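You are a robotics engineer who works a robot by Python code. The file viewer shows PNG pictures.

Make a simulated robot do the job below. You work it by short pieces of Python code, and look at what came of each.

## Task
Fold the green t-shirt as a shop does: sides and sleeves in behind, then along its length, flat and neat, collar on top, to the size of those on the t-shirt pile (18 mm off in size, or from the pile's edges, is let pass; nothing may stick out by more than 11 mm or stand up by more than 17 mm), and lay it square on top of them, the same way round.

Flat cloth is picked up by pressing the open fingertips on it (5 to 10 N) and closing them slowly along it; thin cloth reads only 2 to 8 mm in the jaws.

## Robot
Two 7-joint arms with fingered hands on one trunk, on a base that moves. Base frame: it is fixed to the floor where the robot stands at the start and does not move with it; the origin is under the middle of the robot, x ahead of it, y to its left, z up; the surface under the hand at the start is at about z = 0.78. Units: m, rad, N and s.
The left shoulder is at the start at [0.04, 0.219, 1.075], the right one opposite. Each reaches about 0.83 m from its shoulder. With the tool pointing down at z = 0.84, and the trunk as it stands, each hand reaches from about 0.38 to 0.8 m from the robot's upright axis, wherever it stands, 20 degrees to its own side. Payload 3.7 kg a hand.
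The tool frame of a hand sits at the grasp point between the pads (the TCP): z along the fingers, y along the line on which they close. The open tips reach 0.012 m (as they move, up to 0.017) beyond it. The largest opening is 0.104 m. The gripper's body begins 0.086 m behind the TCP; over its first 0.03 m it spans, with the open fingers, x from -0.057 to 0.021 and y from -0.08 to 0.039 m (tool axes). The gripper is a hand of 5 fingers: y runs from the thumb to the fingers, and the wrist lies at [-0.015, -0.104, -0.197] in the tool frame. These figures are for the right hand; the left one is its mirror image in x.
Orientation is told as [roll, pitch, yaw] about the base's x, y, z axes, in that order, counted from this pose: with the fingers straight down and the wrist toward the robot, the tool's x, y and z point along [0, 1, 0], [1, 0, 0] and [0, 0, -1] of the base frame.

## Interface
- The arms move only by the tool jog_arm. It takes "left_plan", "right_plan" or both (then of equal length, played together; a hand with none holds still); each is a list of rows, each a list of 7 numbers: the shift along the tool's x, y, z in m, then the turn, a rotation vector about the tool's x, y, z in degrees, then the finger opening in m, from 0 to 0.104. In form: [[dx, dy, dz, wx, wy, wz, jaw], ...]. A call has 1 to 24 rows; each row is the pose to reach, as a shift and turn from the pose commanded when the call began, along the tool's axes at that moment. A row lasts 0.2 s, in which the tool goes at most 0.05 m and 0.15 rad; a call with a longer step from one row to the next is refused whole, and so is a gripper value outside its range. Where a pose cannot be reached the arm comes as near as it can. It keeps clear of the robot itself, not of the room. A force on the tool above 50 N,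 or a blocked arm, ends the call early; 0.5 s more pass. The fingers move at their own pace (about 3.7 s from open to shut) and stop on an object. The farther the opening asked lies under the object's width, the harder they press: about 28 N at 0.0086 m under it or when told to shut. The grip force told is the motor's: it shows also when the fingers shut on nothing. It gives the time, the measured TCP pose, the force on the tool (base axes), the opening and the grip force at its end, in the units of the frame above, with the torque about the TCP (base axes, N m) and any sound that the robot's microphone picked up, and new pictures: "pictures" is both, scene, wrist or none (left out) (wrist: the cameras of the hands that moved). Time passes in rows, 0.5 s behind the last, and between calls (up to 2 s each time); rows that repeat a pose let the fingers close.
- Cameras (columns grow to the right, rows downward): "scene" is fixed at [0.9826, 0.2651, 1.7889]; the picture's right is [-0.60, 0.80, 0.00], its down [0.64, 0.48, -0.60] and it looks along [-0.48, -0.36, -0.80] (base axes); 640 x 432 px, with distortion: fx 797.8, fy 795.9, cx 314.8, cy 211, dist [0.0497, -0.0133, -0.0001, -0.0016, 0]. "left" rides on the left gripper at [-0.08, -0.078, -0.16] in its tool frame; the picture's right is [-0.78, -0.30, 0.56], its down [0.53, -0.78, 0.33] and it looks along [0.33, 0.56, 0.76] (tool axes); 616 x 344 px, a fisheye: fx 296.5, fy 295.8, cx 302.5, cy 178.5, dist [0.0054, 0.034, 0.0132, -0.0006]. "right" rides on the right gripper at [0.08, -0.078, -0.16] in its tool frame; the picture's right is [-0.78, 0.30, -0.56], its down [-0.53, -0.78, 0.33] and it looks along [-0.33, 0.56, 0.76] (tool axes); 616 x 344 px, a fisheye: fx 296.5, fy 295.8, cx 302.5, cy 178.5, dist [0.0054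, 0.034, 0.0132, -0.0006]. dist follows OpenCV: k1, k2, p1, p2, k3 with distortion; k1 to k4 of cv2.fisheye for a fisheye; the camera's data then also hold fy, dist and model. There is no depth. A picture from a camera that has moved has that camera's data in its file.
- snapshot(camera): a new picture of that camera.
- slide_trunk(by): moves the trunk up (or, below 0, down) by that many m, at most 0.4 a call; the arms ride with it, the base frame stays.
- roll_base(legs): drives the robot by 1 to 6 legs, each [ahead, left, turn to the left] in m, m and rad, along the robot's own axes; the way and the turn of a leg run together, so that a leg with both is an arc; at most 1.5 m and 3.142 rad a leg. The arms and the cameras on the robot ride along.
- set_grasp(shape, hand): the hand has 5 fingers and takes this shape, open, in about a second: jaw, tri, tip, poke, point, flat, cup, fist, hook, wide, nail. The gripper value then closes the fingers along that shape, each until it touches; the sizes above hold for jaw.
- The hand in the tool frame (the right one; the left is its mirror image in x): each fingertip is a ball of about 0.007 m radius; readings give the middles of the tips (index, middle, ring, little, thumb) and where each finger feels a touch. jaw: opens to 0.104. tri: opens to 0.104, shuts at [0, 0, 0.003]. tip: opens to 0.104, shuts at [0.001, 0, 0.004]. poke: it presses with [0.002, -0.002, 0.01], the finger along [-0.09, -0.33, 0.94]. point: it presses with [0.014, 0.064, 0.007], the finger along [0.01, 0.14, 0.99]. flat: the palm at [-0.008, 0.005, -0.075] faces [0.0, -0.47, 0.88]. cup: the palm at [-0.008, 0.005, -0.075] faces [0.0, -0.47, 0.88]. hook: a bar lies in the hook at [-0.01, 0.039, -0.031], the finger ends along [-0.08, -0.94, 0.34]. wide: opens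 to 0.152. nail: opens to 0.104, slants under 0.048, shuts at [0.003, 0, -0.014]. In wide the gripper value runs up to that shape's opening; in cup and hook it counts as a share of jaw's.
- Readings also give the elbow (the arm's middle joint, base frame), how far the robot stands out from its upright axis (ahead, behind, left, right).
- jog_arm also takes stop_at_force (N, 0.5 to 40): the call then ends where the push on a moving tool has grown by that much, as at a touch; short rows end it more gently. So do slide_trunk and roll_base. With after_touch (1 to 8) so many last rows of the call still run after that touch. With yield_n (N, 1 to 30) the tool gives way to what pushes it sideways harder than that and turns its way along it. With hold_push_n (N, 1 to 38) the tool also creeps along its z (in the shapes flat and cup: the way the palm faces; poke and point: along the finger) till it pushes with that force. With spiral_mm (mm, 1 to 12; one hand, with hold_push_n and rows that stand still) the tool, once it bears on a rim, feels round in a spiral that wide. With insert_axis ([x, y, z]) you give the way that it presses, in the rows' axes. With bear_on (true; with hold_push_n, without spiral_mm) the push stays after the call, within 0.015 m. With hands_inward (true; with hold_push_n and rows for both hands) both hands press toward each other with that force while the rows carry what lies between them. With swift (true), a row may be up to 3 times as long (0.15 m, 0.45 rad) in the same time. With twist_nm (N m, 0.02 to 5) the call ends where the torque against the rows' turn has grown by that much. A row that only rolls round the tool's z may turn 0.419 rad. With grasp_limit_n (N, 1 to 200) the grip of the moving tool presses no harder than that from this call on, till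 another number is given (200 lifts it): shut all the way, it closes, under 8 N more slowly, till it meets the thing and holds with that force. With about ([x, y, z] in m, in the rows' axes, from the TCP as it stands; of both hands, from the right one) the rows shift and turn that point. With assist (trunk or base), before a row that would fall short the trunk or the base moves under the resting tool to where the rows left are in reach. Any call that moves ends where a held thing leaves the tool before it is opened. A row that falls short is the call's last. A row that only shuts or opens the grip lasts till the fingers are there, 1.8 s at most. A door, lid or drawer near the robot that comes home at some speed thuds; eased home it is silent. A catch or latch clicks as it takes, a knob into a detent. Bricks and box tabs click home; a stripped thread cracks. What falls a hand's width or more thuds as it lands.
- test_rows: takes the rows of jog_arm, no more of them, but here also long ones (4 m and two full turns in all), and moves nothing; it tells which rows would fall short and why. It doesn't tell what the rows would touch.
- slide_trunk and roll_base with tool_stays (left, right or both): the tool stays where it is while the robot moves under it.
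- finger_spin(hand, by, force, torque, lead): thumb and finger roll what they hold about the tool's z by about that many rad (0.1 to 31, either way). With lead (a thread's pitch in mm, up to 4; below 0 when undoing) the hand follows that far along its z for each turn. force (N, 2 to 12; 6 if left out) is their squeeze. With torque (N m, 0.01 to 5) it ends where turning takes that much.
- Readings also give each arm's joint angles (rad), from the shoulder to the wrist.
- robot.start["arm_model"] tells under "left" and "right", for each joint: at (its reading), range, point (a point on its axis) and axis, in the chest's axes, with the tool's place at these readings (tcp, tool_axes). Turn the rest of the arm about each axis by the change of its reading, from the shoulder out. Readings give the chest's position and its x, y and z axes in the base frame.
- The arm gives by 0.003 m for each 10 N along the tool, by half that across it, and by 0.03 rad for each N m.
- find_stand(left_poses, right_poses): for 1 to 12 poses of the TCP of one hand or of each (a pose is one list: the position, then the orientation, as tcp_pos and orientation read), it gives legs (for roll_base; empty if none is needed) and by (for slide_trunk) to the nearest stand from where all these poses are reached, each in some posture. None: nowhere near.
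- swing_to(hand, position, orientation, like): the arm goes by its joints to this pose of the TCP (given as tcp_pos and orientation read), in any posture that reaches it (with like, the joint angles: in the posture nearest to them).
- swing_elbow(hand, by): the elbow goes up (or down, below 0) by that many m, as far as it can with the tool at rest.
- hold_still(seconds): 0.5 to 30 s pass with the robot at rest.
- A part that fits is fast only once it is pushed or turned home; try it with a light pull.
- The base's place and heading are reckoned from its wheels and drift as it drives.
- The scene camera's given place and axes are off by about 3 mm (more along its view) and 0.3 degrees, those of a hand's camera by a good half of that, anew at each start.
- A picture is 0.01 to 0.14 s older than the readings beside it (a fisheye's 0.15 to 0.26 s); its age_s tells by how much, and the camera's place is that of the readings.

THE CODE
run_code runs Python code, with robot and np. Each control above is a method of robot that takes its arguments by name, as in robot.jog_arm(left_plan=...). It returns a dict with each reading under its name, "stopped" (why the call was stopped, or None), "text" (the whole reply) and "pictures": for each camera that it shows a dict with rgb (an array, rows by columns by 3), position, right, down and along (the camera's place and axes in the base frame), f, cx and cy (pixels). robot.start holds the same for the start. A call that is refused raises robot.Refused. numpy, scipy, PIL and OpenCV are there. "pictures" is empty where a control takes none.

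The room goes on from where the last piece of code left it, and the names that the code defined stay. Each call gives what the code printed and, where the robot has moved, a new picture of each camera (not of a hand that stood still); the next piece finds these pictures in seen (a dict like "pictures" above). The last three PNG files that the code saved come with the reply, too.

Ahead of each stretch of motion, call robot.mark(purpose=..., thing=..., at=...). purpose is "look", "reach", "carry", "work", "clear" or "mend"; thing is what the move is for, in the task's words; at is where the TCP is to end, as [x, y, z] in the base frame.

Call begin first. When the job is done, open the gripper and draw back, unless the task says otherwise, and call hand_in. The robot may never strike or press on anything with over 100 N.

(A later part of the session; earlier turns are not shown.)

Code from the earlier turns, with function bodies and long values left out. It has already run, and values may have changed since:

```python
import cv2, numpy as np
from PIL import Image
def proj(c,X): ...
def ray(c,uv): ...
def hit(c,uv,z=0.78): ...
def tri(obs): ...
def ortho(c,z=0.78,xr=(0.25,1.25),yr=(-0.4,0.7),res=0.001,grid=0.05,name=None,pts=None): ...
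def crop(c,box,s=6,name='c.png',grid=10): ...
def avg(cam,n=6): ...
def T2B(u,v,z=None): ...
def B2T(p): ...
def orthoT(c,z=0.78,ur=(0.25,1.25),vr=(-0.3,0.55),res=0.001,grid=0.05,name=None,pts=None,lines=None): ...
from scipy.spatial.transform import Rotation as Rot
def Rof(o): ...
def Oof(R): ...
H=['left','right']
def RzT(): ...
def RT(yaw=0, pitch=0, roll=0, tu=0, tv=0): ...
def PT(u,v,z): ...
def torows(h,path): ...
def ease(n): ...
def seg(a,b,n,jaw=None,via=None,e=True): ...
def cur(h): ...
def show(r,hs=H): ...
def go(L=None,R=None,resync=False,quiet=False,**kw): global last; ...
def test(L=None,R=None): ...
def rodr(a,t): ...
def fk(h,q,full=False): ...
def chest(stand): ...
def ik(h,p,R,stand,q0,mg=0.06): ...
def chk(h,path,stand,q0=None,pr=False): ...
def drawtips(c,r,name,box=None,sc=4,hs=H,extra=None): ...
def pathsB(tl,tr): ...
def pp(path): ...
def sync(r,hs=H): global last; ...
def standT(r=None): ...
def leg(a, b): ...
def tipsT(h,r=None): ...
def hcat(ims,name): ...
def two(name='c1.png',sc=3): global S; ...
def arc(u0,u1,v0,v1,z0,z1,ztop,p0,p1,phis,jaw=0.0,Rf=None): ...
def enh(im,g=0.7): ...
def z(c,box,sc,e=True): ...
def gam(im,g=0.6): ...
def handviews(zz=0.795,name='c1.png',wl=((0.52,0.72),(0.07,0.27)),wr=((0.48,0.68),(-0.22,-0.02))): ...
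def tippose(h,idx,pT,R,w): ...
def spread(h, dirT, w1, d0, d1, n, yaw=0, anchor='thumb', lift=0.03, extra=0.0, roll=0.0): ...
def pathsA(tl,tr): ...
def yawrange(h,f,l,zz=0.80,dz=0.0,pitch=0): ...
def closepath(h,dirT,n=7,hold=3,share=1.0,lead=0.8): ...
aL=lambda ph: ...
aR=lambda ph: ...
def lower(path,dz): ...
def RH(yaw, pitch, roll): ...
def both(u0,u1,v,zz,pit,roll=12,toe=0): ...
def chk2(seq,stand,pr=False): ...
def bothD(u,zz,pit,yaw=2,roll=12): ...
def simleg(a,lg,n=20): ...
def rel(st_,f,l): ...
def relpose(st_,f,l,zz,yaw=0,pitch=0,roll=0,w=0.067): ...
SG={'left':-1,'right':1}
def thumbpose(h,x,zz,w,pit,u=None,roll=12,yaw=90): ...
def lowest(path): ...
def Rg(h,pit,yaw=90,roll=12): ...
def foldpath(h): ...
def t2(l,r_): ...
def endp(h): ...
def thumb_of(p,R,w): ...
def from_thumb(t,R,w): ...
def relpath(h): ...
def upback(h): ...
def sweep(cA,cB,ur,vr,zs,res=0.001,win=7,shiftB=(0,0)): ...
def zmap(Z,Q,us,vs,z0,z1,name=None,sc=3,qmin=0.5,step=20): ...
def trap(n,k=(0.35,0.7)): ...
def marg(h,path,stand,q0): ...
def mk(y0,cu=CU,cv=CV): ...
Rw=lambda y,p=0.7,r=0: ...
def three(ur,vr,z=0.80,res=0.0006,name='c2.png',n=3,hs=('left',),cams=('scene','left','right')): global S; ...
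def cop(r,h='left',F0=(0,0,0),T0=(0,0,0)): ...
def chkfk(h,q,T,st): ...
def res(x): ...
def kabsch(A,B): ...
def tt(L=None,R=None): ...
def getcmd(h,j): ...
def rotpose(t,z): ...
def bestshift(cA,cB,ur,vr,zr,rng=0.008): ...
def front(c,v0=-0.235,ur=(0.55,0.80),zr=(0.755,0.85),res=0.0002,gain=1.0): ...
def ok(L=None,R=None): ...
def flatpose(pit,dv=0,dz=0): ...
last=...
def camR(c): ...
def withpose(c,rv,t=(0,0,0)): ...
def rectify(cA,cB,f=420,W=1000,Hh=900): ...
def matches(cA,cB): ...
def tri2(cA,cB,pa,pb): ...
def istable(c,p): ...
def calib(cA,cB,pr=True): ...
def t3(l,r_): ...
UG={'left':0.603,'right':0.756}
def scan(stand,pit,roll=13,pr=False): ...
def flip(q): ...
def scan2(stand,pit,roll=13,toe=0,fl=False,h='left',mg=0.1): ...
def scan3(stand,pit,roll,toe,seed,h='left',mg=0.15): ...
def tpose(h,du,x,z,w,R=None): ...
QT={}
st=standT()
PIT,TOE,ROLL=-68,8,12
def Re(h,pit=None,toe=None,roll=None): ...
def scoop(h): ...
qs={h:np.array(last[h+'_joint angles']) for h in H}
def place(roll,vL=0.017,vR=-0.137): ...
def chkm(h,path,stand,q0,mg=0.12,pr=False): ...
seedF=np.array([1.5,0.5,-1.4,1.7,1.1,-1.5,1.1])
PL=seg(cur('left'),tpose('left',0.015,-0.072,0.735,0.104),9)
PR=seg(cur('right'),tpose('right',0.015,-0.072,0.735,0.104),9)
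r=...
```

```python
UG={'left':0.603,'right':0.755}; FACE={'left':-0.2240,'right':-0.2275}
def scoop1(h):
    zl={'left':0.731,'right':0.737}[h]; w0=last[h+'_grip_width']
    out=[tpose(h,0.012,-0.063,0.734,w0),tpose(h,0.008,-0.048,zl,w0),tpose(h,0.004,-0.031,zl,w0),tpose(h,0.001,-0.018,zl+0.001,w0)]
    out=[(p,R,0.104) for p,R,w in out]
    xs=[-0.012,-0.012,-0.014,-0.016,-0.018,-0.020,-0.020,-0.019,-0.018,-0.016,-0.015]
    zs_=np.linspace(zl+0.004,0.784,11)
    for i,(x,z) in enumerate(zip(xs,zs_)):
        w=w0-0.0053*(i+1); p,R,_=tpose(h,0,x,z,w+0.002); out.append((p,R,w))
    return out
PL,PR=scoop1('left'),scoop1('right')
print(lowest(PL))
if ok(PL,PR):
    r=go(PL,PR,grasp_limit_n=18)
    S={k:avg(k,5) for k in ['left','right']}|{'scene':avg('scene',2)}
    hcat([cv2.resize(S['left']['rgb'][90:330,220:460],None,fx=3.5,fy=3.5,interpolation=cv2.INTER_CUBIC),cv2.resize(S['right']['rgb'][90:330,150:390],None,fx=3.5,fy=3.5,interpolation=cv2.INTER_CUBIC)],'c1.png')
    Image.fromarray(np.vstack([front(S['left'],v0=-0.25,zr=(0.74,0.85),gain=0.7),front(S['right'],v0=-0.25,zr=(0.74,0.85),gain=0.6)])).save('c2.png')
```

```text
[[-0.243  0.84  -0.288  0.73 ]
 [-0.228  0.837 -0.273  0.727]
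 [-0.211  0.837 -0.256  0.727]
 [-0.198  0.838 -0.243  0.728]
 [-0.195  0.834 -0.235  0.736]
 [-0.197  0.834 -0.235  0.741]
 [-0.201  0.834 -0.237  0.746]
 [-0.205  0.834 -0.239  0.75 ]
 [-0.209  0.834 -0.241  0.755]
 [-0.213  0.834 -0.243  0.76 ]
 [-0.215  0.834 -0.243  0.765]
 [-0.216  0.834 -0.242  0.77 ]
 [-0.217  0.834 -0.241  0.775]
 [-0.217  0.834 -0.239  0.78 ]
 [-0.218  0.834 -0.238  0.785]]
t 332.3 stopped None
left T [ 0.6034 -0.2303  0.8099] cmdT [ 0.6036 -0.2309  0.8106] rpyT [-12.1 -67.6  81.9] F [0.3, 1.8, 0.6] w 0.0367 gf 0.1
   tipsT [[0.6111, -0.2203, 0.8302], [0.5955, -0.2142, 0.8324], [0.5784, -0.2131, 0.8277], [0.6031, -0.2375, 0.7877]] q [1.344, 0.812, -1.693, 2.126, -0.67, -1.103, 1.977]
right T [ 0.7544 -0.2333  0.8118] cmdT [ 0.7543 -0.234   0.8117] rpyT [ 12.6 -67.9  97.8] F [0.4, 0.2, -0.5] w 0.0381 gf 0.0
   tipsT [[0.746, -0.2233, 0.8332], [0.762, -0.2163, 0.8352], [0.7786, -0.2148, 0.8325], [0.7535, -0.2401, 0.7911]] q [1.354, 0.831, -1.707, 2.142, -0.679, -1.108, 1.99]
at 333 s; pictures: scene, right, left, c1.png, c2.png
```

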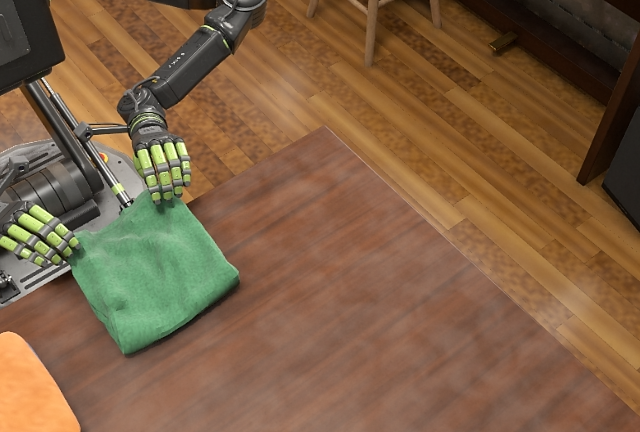

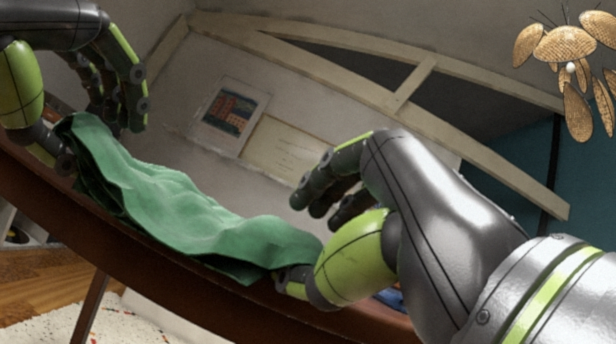

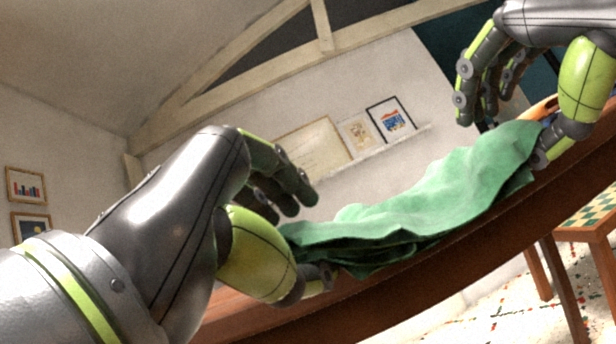

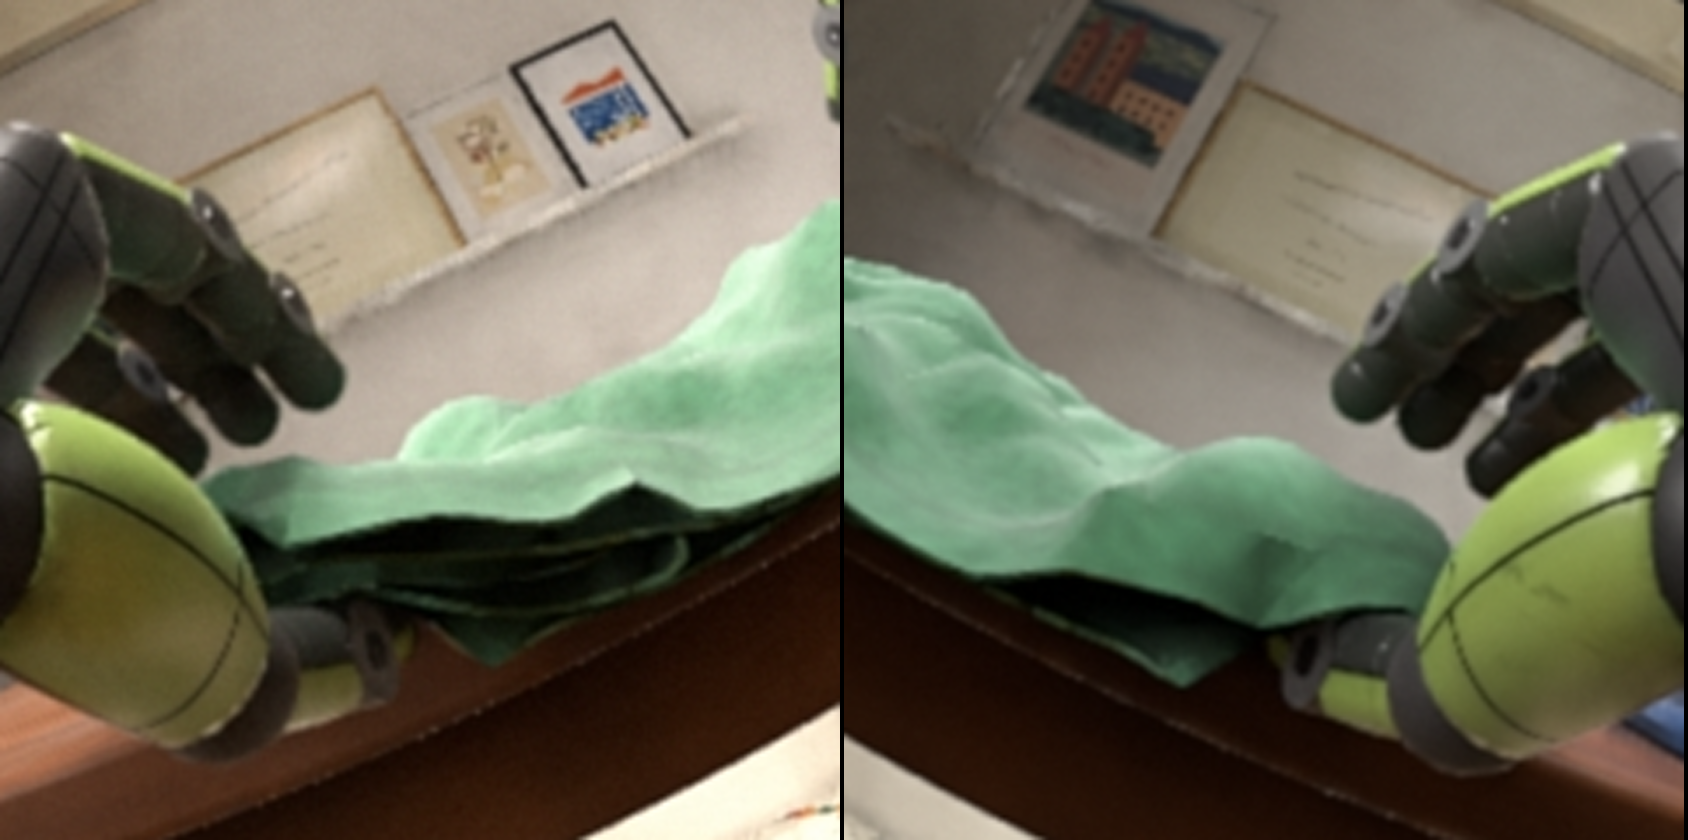

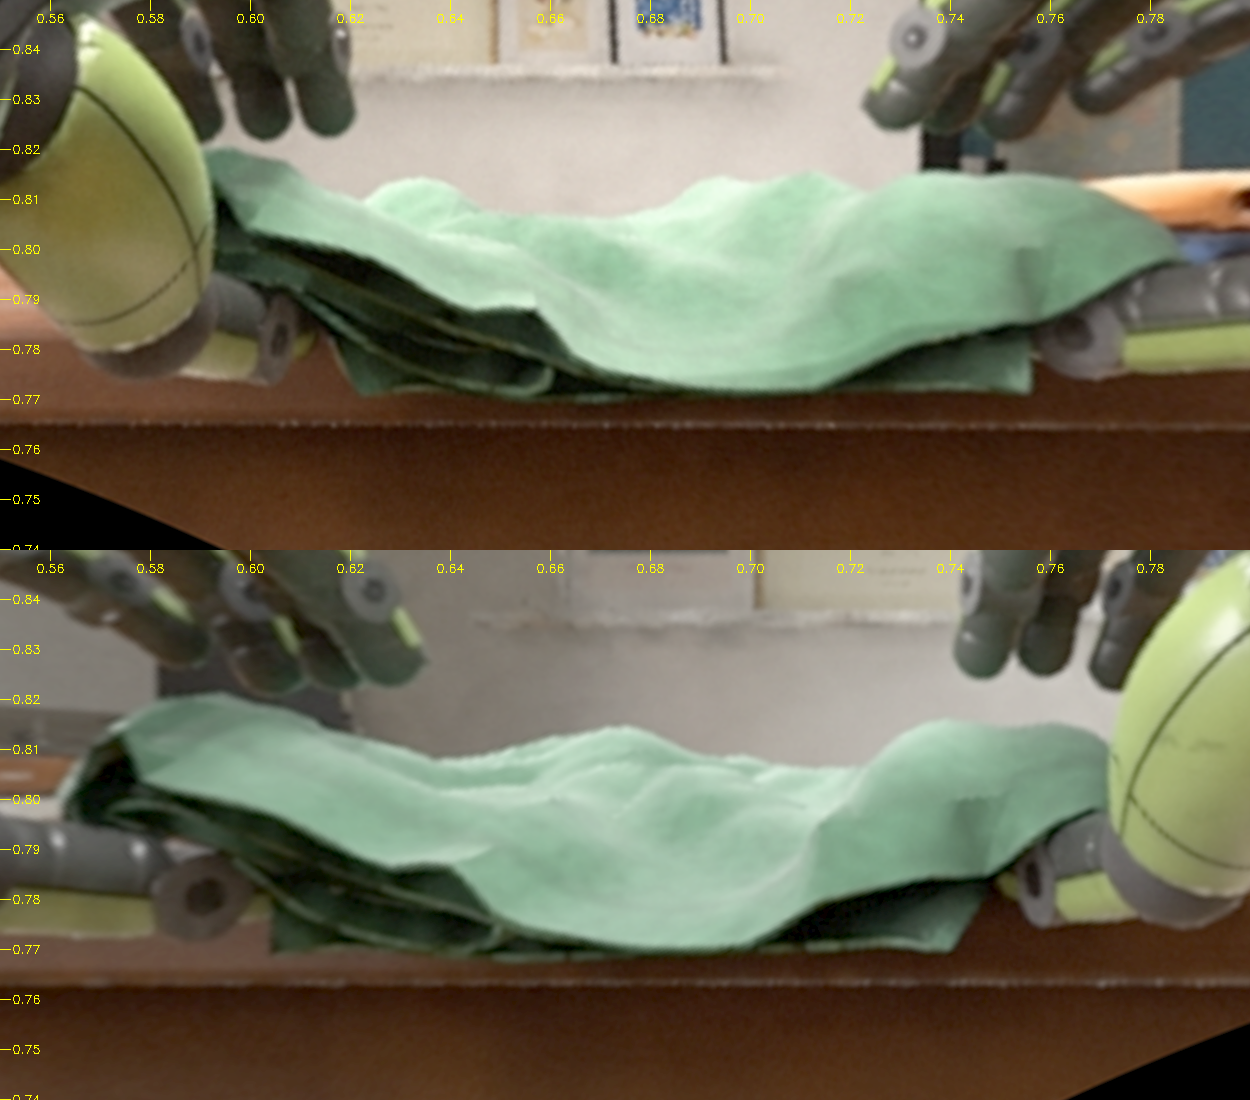

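```python
def scoop2(h):
    w0=last[h+'_grip_width']; out=[]; n=7
    for i in range(1,n+1):
        w=max(0,w0-0.0055*i); t=i/n
        p,R,_=tpose(h,0,-0.015+0.003*t,0.7845+0.002*t,max(w,0.005)+0.002); out.append((p,R,w if i<n-1 else 0.0))
    return out+[out[-1]]*4
PL,PR=scoop2('left'),scoop2('right')
r=go(PL,PR,grasp_limit_n=18)
S={k:avg(k,5) for k in ['left','right']}|{'scene':avg('scene',2)}
hcat([cv2.resize(S['left']['rgb'][130:330,240:440],None,fx=4,fy=4,interpolation=cv2.INTER_CUBIC),cv2.resize(S['right']['rgb'][130:330,170:370],None,fx=4,fy=4,interpolation=cv2.INTER_CUBIC)],'c1.png')
Image.fromarray(np.vstack([front(S['left'],v0=-0.25,zr=(0.74,0.85),gain=0.7),front(S['right'],v0=-0.25,zr=(0.74,0.85),gain=0.6)])).save('c2.png')
print([l for l in r['text'].split('\n') if 'touch' in l or 'feel' in l])
```

```text
t 335.4 stopped None
left T [ 0.6019 -0.234   0.7974] cmdT [ 0.6027 -0.2341  0.7976] rpyT [-11.9 -67.7  81.8] F [0.5, 1.8, 2.1] w 0.0 gf 17.8
   tipsT [[0.6077, -0.2283, 0.801], [0.5921, -0.2221, 0.7986], [0.5753, -0.2232, 0.7954], [0.601, -0.2344, 0.786]] q [1.309, 0.815, -1.7, 2.122, -0.717, -1.11, 1.993]
right T [ 0.7548 -0.2373  0.7981] cmdT [ 0.7553 -0.2376  0.7976] rpyT [ 12.6 -68.   97.8] F [0.2, 0.7, 0.7] w 0.0 gf 17.8
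   tipsT [[0.7484, -0.232, 0.8016], [0.7642, -0.2291, 0.7984], [0.7804, -0.228, 0.7955], [0.7542, -0.2385, 0.786]] q [1.337, 0.827, -1.738, 2.138, -0.726, -1.129, 2.018]
[]
at 335 s; pictures: scene, right, left, c1.png, c2.png
```

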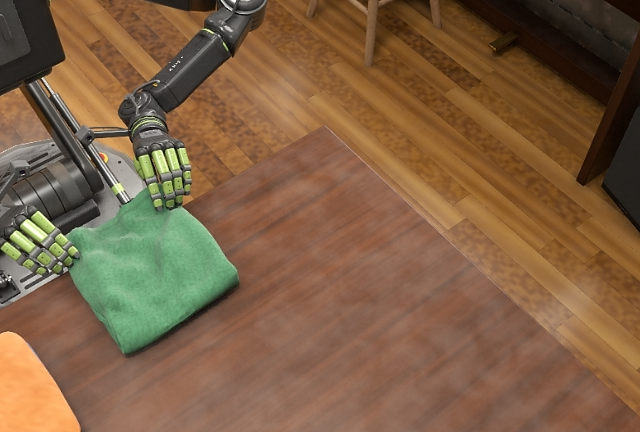

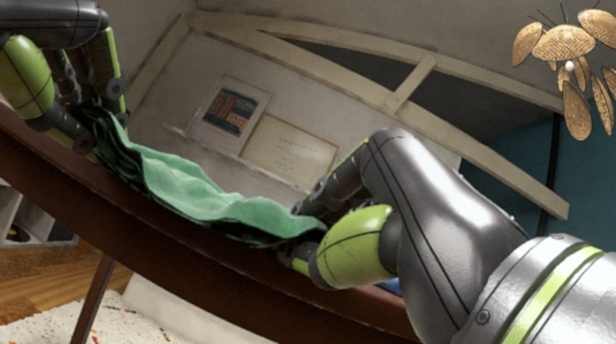

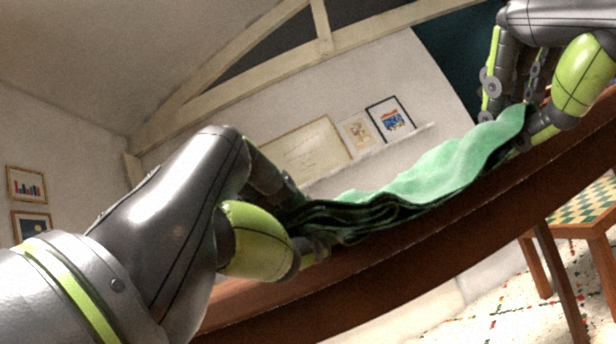

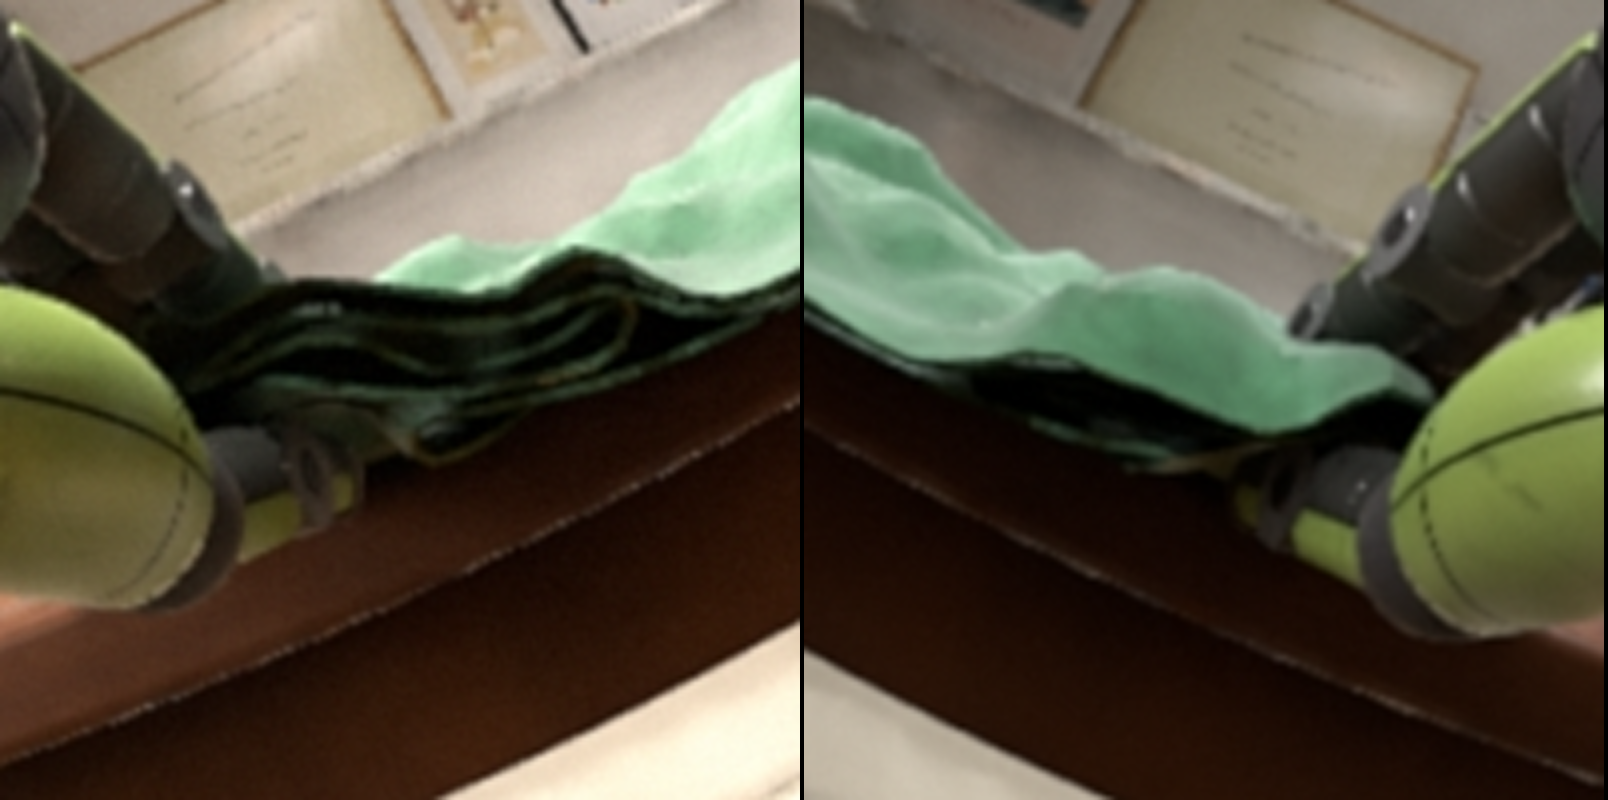

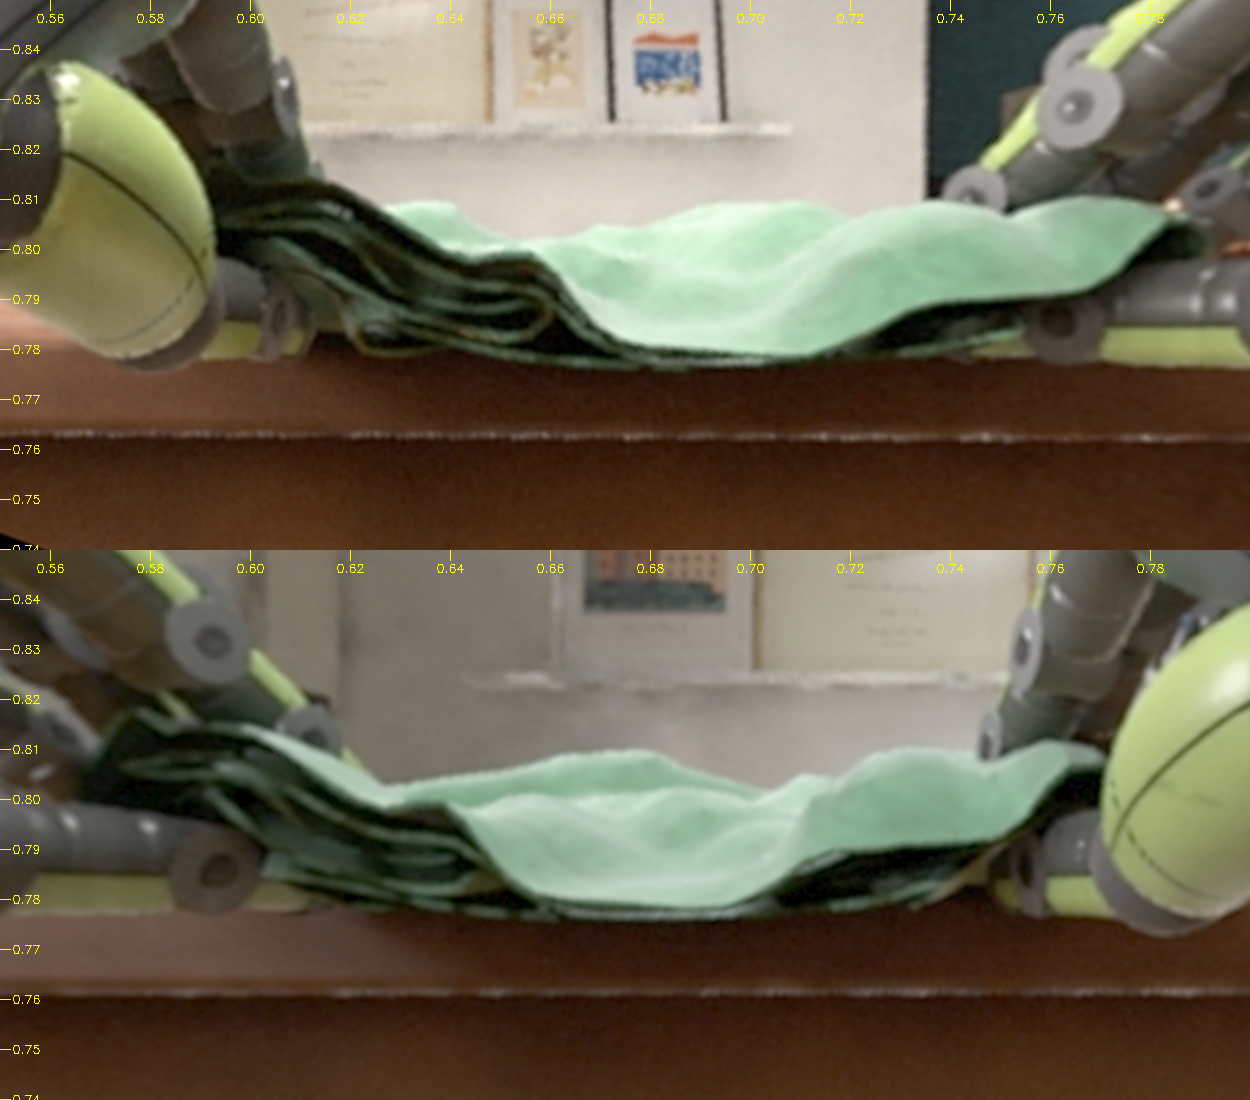

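```python
def lift1(h):
    a=cur(h); u={'left':0.6012,'right':0.7568}[h]; dv={'left':0.0017,'right':-0.0017}[h]
    b=(PT(u,-0.172+dv,0.905),Re(h,-25,0,18),0.0)
    return seg(a,b,11,via=PT(u,-0.222+dv,0.86))
PL,PR=lift1('left'),lift1('right')
if ok(PL,PR):
    robot.mark(purpose="carry",thing="green t-shirt: lift the folded packet and take it to the pile",at=[float(x) for x in PT(1.08,0.02,0.845)])
    r=go(PL,PR)
    S={k:avg(k,4) for k in ['left','right']}|{'scene':avg('scene',3)}
    hcat([cv2.resize(S['left']['rgb'][90:344,240:616],None,fx=2.4,fy=2.4,interpolation=cv2.INTER_CUBIC),cv2.resize(S['right']['rgb'][90:344,0:376],None,fx=2.4,fy=2.4,interpolation=cv2.INTER_CUBIC)],'c1.png')
    crop(S['scene'],(20,130,280,380),4,'c2.png',0)
```

```text
t 338.6 stopped None
left T [ 0.6008 -0.1704  0.9036] cmdT [ 0.6012 -0.1703  0.905 ] rpyT [-17.8 -24.9  90. ] F [0.4, 0.8, -0.3] w 0.0 gf 18.1
   tipsT [[0.6062, -0.1635, 0.9024], [0.5899, -0.1613, 0.8981], [0.5741, -0.1674, 0.8961], [0.6004, -0.1785, 0.8955]] q [1.92, 0.656, -1.607, 1.721, 0.972, -0.972, 1.354]
right T [ 0.756  -0.1733  0.9045] cmdT [ 0.7568 -0.1737  0.905 ] rpyT [ 17.9 -24.8  90.3] F [0.2, 0.4, -1.0] w 0.0 gf 17.4
   tipsT [[0.75, -0.1668, 0.9033], [0.7657, -0.1677, 0.8992], [0.782, -0.1698, 0.8965], [0.7549, -0.1824, 0.8965]] q [1.941, 0.672, -1.628, 1.733, 0.986, -0.96, 1.356]
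at 339 s; pictures: scene, right, left, c1.png, c2.png
```

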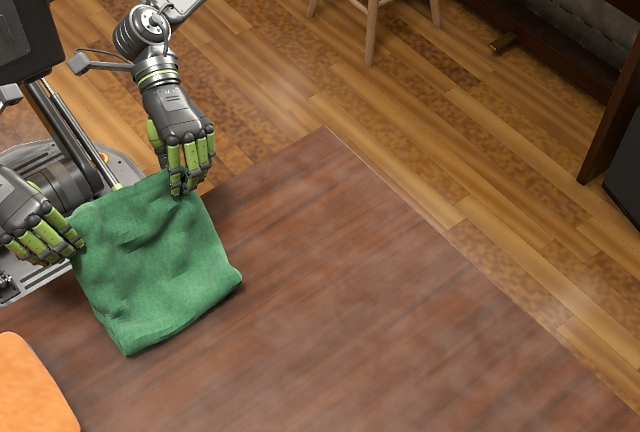

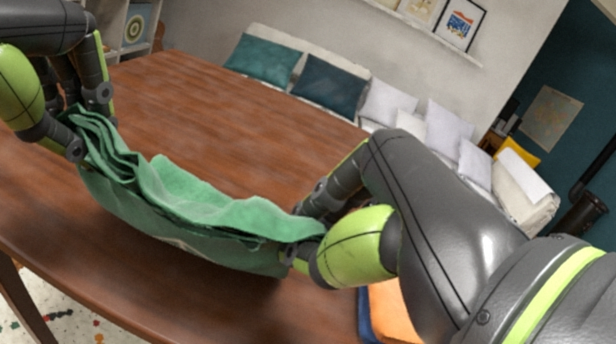

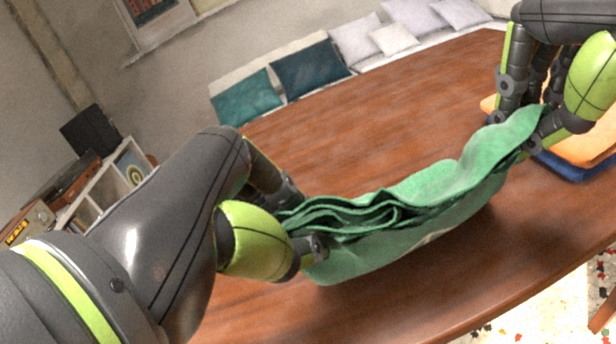

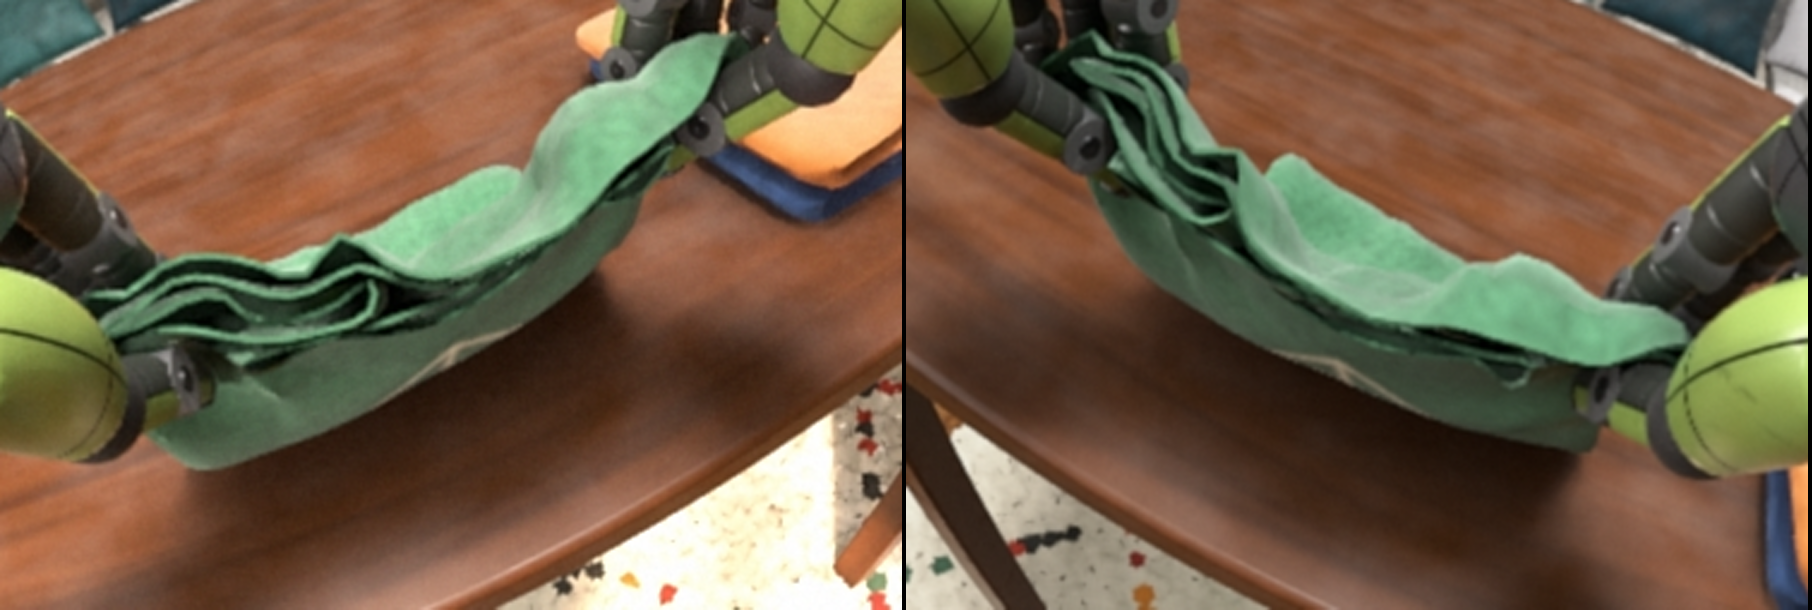

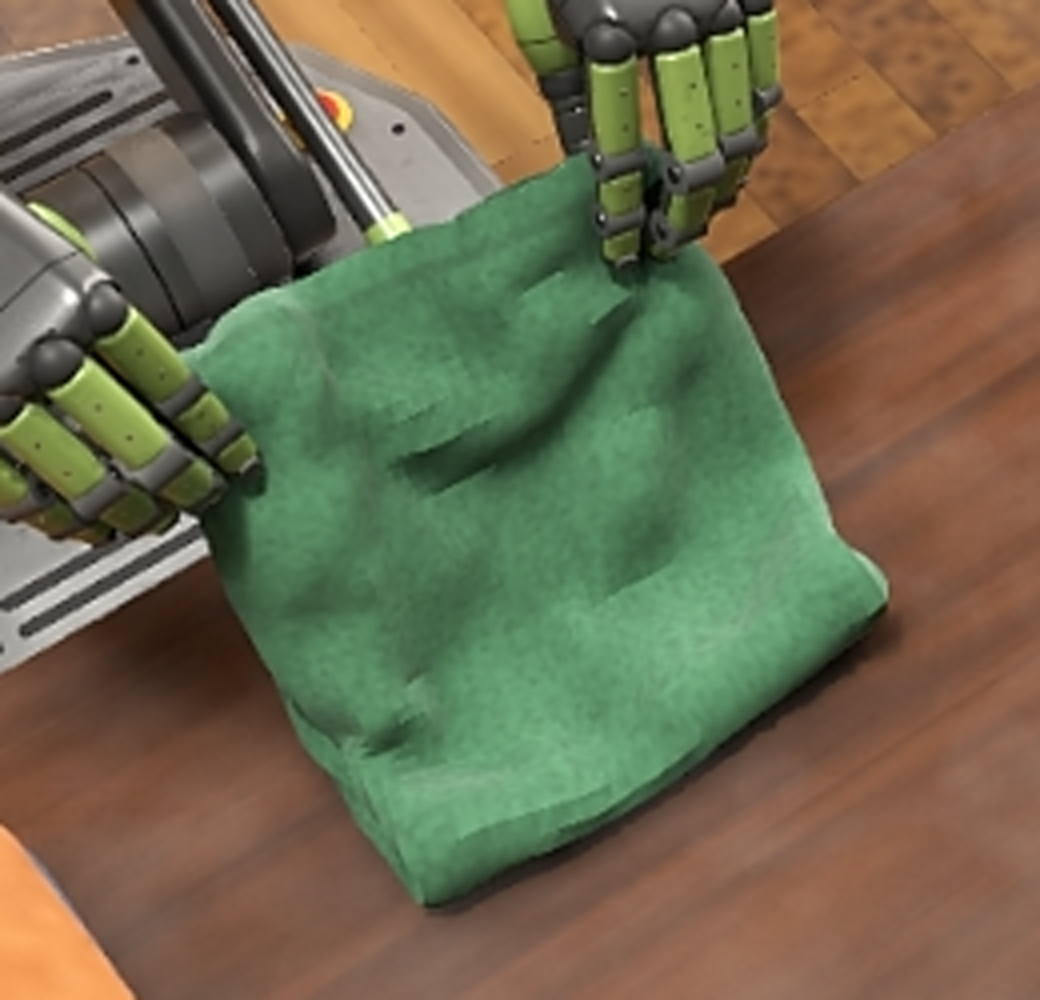

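```python
r=robot.slide_trunk(by=0.19); sync(r); print(r['stopped'],standT()); show(r); print(r['stands out'])
S={k:avg(k,4) for k in ['left','right']}|{'scene':avg('scene',4)}
hcat([cv2.resize(S['left']['rgb'][90:344,240:616],None,fx=2.4,fy=2.4,interpolation=cv2.INTER_CUBIC),cv2.resize(S['right']['rgb'][90:344,0:376],None,fx=2.4,fy=2.4,interpolation=cv2.INTER_CUBIC)],'c1.png')
crop(S['scene'],(0,60,260,330),4,'c2.png',0)
```

```text
None (np.float64(0.678839126750409), np.float64(-0.7852514310669813), np.float64(90.07206272116402), np.float64(0.005300000000000082))
t 341.7 stopped None
left T [ 0.6006 -0.1697  1.0925] cmdT [ 0.6006 -0.1697  1.0925] rpyT [-17.8 -24.9  90. ] F [0.3, 0.5, 0.0] w 0.0 gf 17.6
   tipsT [[0.606, -0.1627, 1.0913], [0.5897, -0.1605, 1.087], [0.5739, -0.1666, 1.085], [0.6002, -0.1777, 1.0844]] q [1.922, 0.656, -1.609, 1.724, 0.97, -0.972, 1.358]
right T [ 0.7563 -0.1729  1.0936] cmdT [ 0.7563 -0.1729  1.0936] rpyT [ 17.9 -24.8  90.3] F [0.4, 0.4, -0.9] w 0.0 gf 17.6
   tipsT [[0.7503, -0.1664, 1.0924], [0.766, -0.1674, 1.0883], [0.7823, -0.1694, 1.0856], [0.7552, -0.182, 1.0856]] q [1.951, 0.674, -1.641, 1.738, 0.988, -0.956, 1.363]
[0.65, 0.39, 0.46, 0.47]
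at 343 s; pictures: scene, right, left, c1.png, c2.png
```

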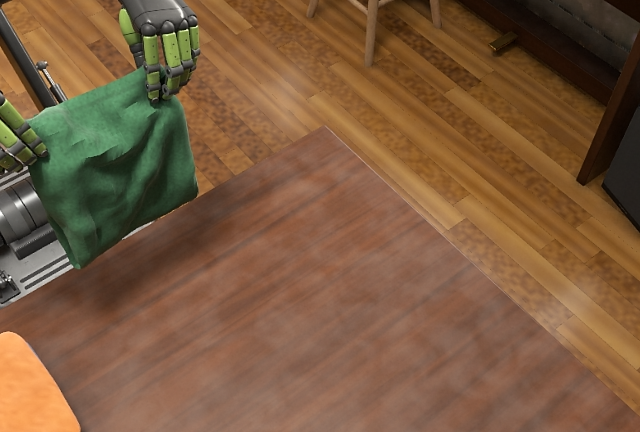

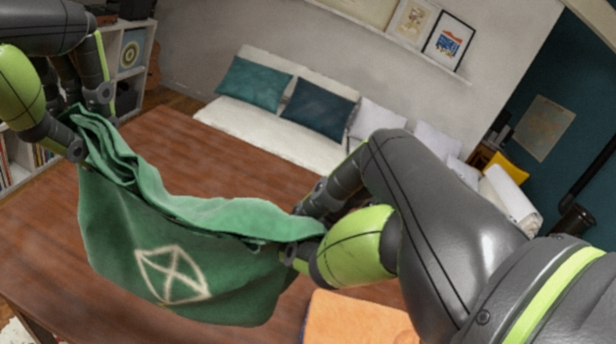

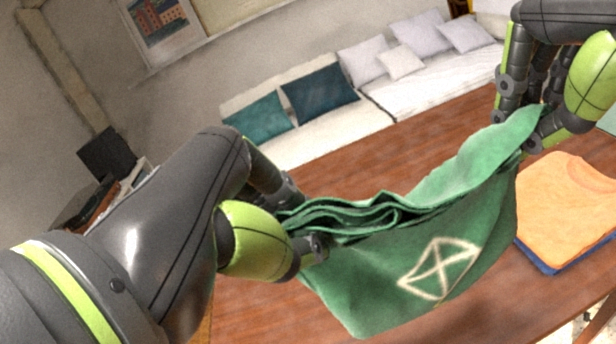

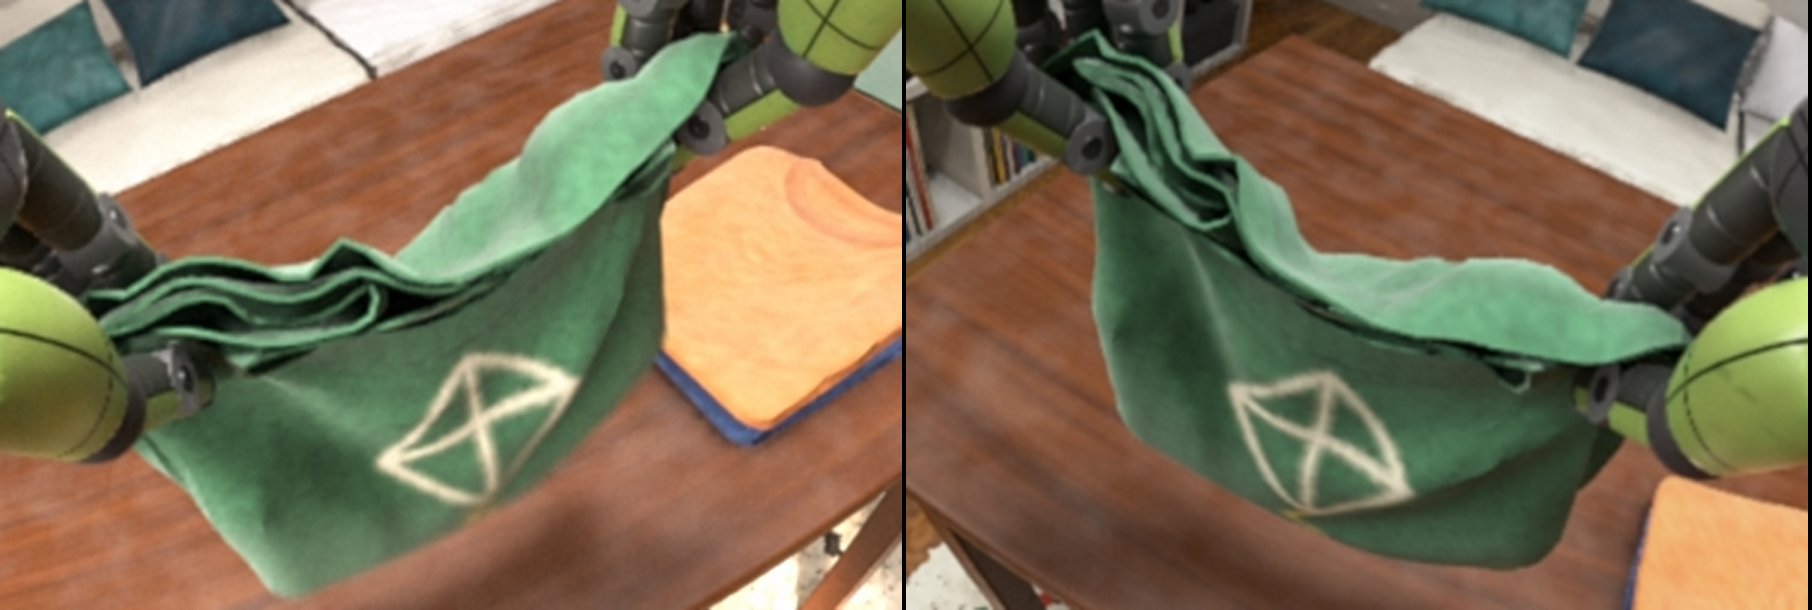

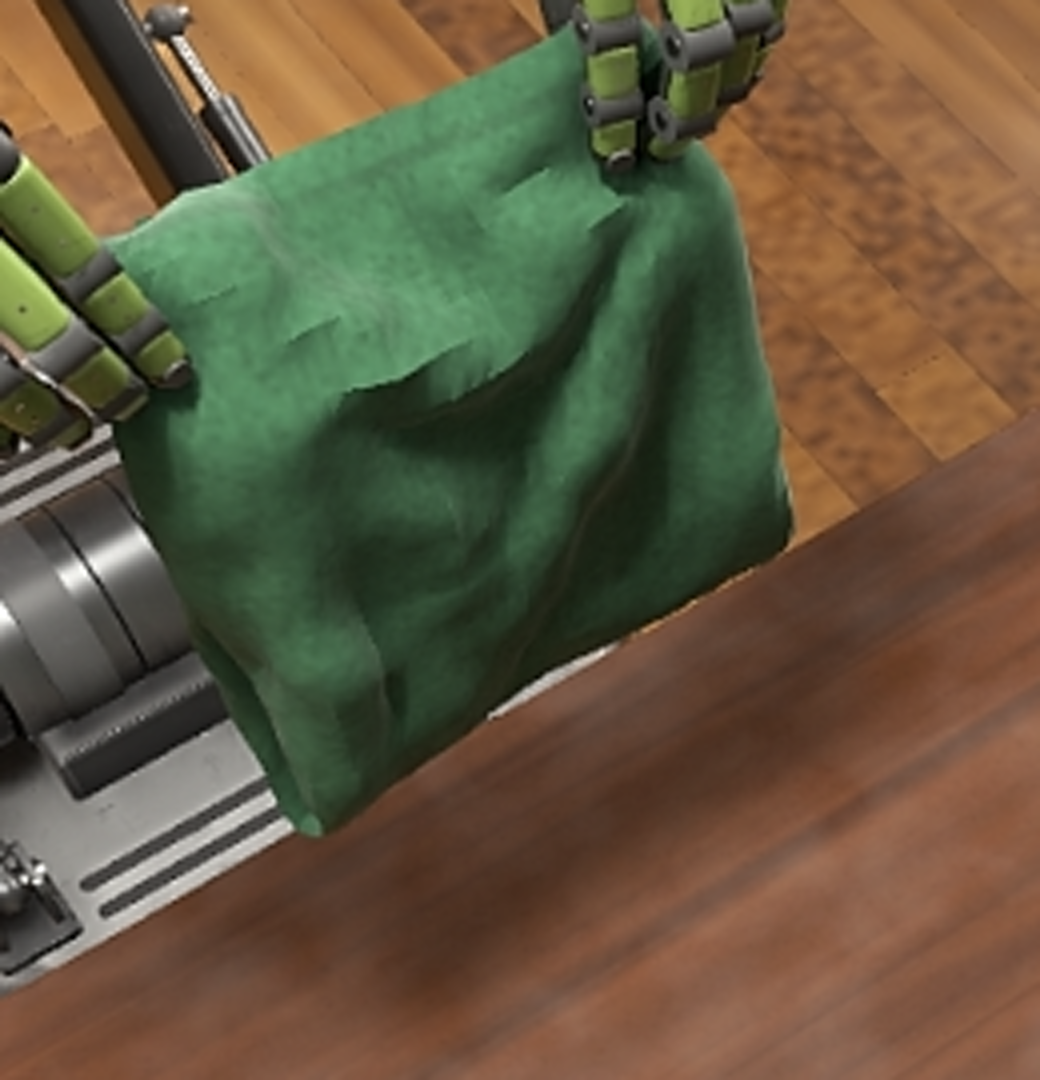

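```python
def t4(obs):
    X,e=tri(obs); return np.round(B2T(X),4),np.round(e,1).tolist()
print('bottom -u',t4([(S['scene'],(197,196)),(S['left'],(355,337)),(S['right'],(89,261))]))
print('bottom +u',t4([(S['scene'],(79,267)),(S['right'],(262,320))]))
def xfer(ps,hyp):
    st=standT(); d=np.radians(st[2]-hyp[2]); M=Rot.from_euler('z',d).as_matrix()
    return (M@(ps[0]-PT(hyp[0],hyp[1],0))+PT(st[0],st[1],0)+np.array([0,0,st[3]-hyp[3]]),M@ps[1],ps[2])
def lay(roll=18,vc=-0.063,half=0.079,keys=((0.86,1.09,-10),(0.885,1.03,-5),(0.94,0.98,3),(1.01,0.91,14),(1.07,0.85,25),(1.12,0.85,12),(1.13,0.92,5))):
    return {h:[(PT(u+SG[h]*0.003,vc-SG[h]*half+(u-0.87)*0.035,z),RT(yaw=2,pitch=pit,roll=SG[h]*roll),0.0) for u,z,pit in keys] for h in H}
LY=lay()
for hyp in ((0.64,-0.42,25,0.005),(0.62,-0.42,25,0.005),(0.66,-0.42,30,0.005),(0.64,-0.44,30,0.005),(0.64,-0.42,18,0.005),(0.64,-0.42,25,0.08)):
    print(hyp,tt([xfer(p,hyp) for p in LY['left']],[xfer(p,hyp) for p in LY['right']]))
```

```text
bottom -u (array([ 0.5738, -0.1524,  0.8918]), [[1.1, -4.9], [-6.4, 4.8], [12.2, 3.5]])
bottom +u (array([ 0.7761, -0.1318,  0.9068]), [[-4.4, 1.6], [-4.1, -2.4]])
(0.64, -0.42, 25, 0.005) every row is in reach
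(0.62, -0.42, 25, 0.005) every row is in reach
(0.66, -0.42, 30, 0.005) every row is in reach
(0.64, -0.44, 30, 0.005) every row is in reach
(0.64, -0.42, 18, 0.005) every row is in reach
(0.64, -0.42, 25, 0.08) every row is in reach
at 343 s; pictures: scene
```

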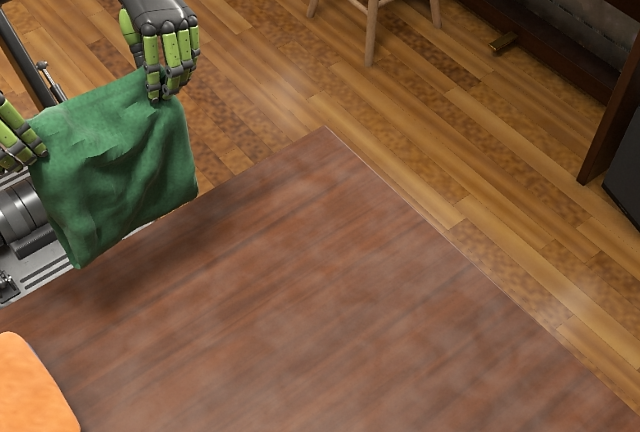

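```python
ex=((0.84,1.10,-8),(0.85,1.02,-3),(0.94,0.97,5),(1.01,0.90,18),(1.09,0.83,32),(1.15,0.84,14),(1.16,0.92,5))
for hyp in ((0.64,-0.425,25,0.005),(0.66,-0.425,25,0.005),(0.68,-0.425,25,0.005),(0.66,-0.425,20,0.005),(0.68,-0.425,30,0.005),(0.66,-0.425,25,0.05),(0.66,-0.425,25,-0.03)):
    LY=lay(keys=ex,vc=-0.055)
    print(hyp,tt([xfer(p,hyp) for p in LY['left']],[xfer(p,hyp) for p in LY['right']])[:190])
```

```text
(0.64, -0.425, 25, 0.005) every row is in reach
(0.66, -0.425, 25, 0.005) right hand would fall short: row 2 (row 2: the arm would meet the robot's body; short by 0.039 m and 0.035 rad; another posture of the arm reaches the last pose; with assist the robot looks 
(0.68, -0.425, 25, 0.005) right hand would fall short: row 1, 2, 3 (row 1: the arm would meet the robot's body; short by 0.012 m and 0.017 rad; another posture of the arm reaches the last pose; with assist the robot 
(0.66, -0.425, 20, 0.005) right hand would fall short: row 1, 2, 3 (row 1: the arm would meet the robot's body; short by 0.02 m and 0.017 rad; another posture of the arm reaches the last pose; with assist the robot l
(0.68, -0.425, 30, 0.005) every row is in reach
(0.66, -0.425, 25, 0.05) right hand would fall short: row 1 (row 1: the arm would meet the robot's body; short by 0.012 m and 0.017 rad; another posture of the arm reaches the last pose; with assist the robot looks 
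(0.66, -0.425, 25, -0.03) every row is in reach
at 343 s; pictures: scene
```

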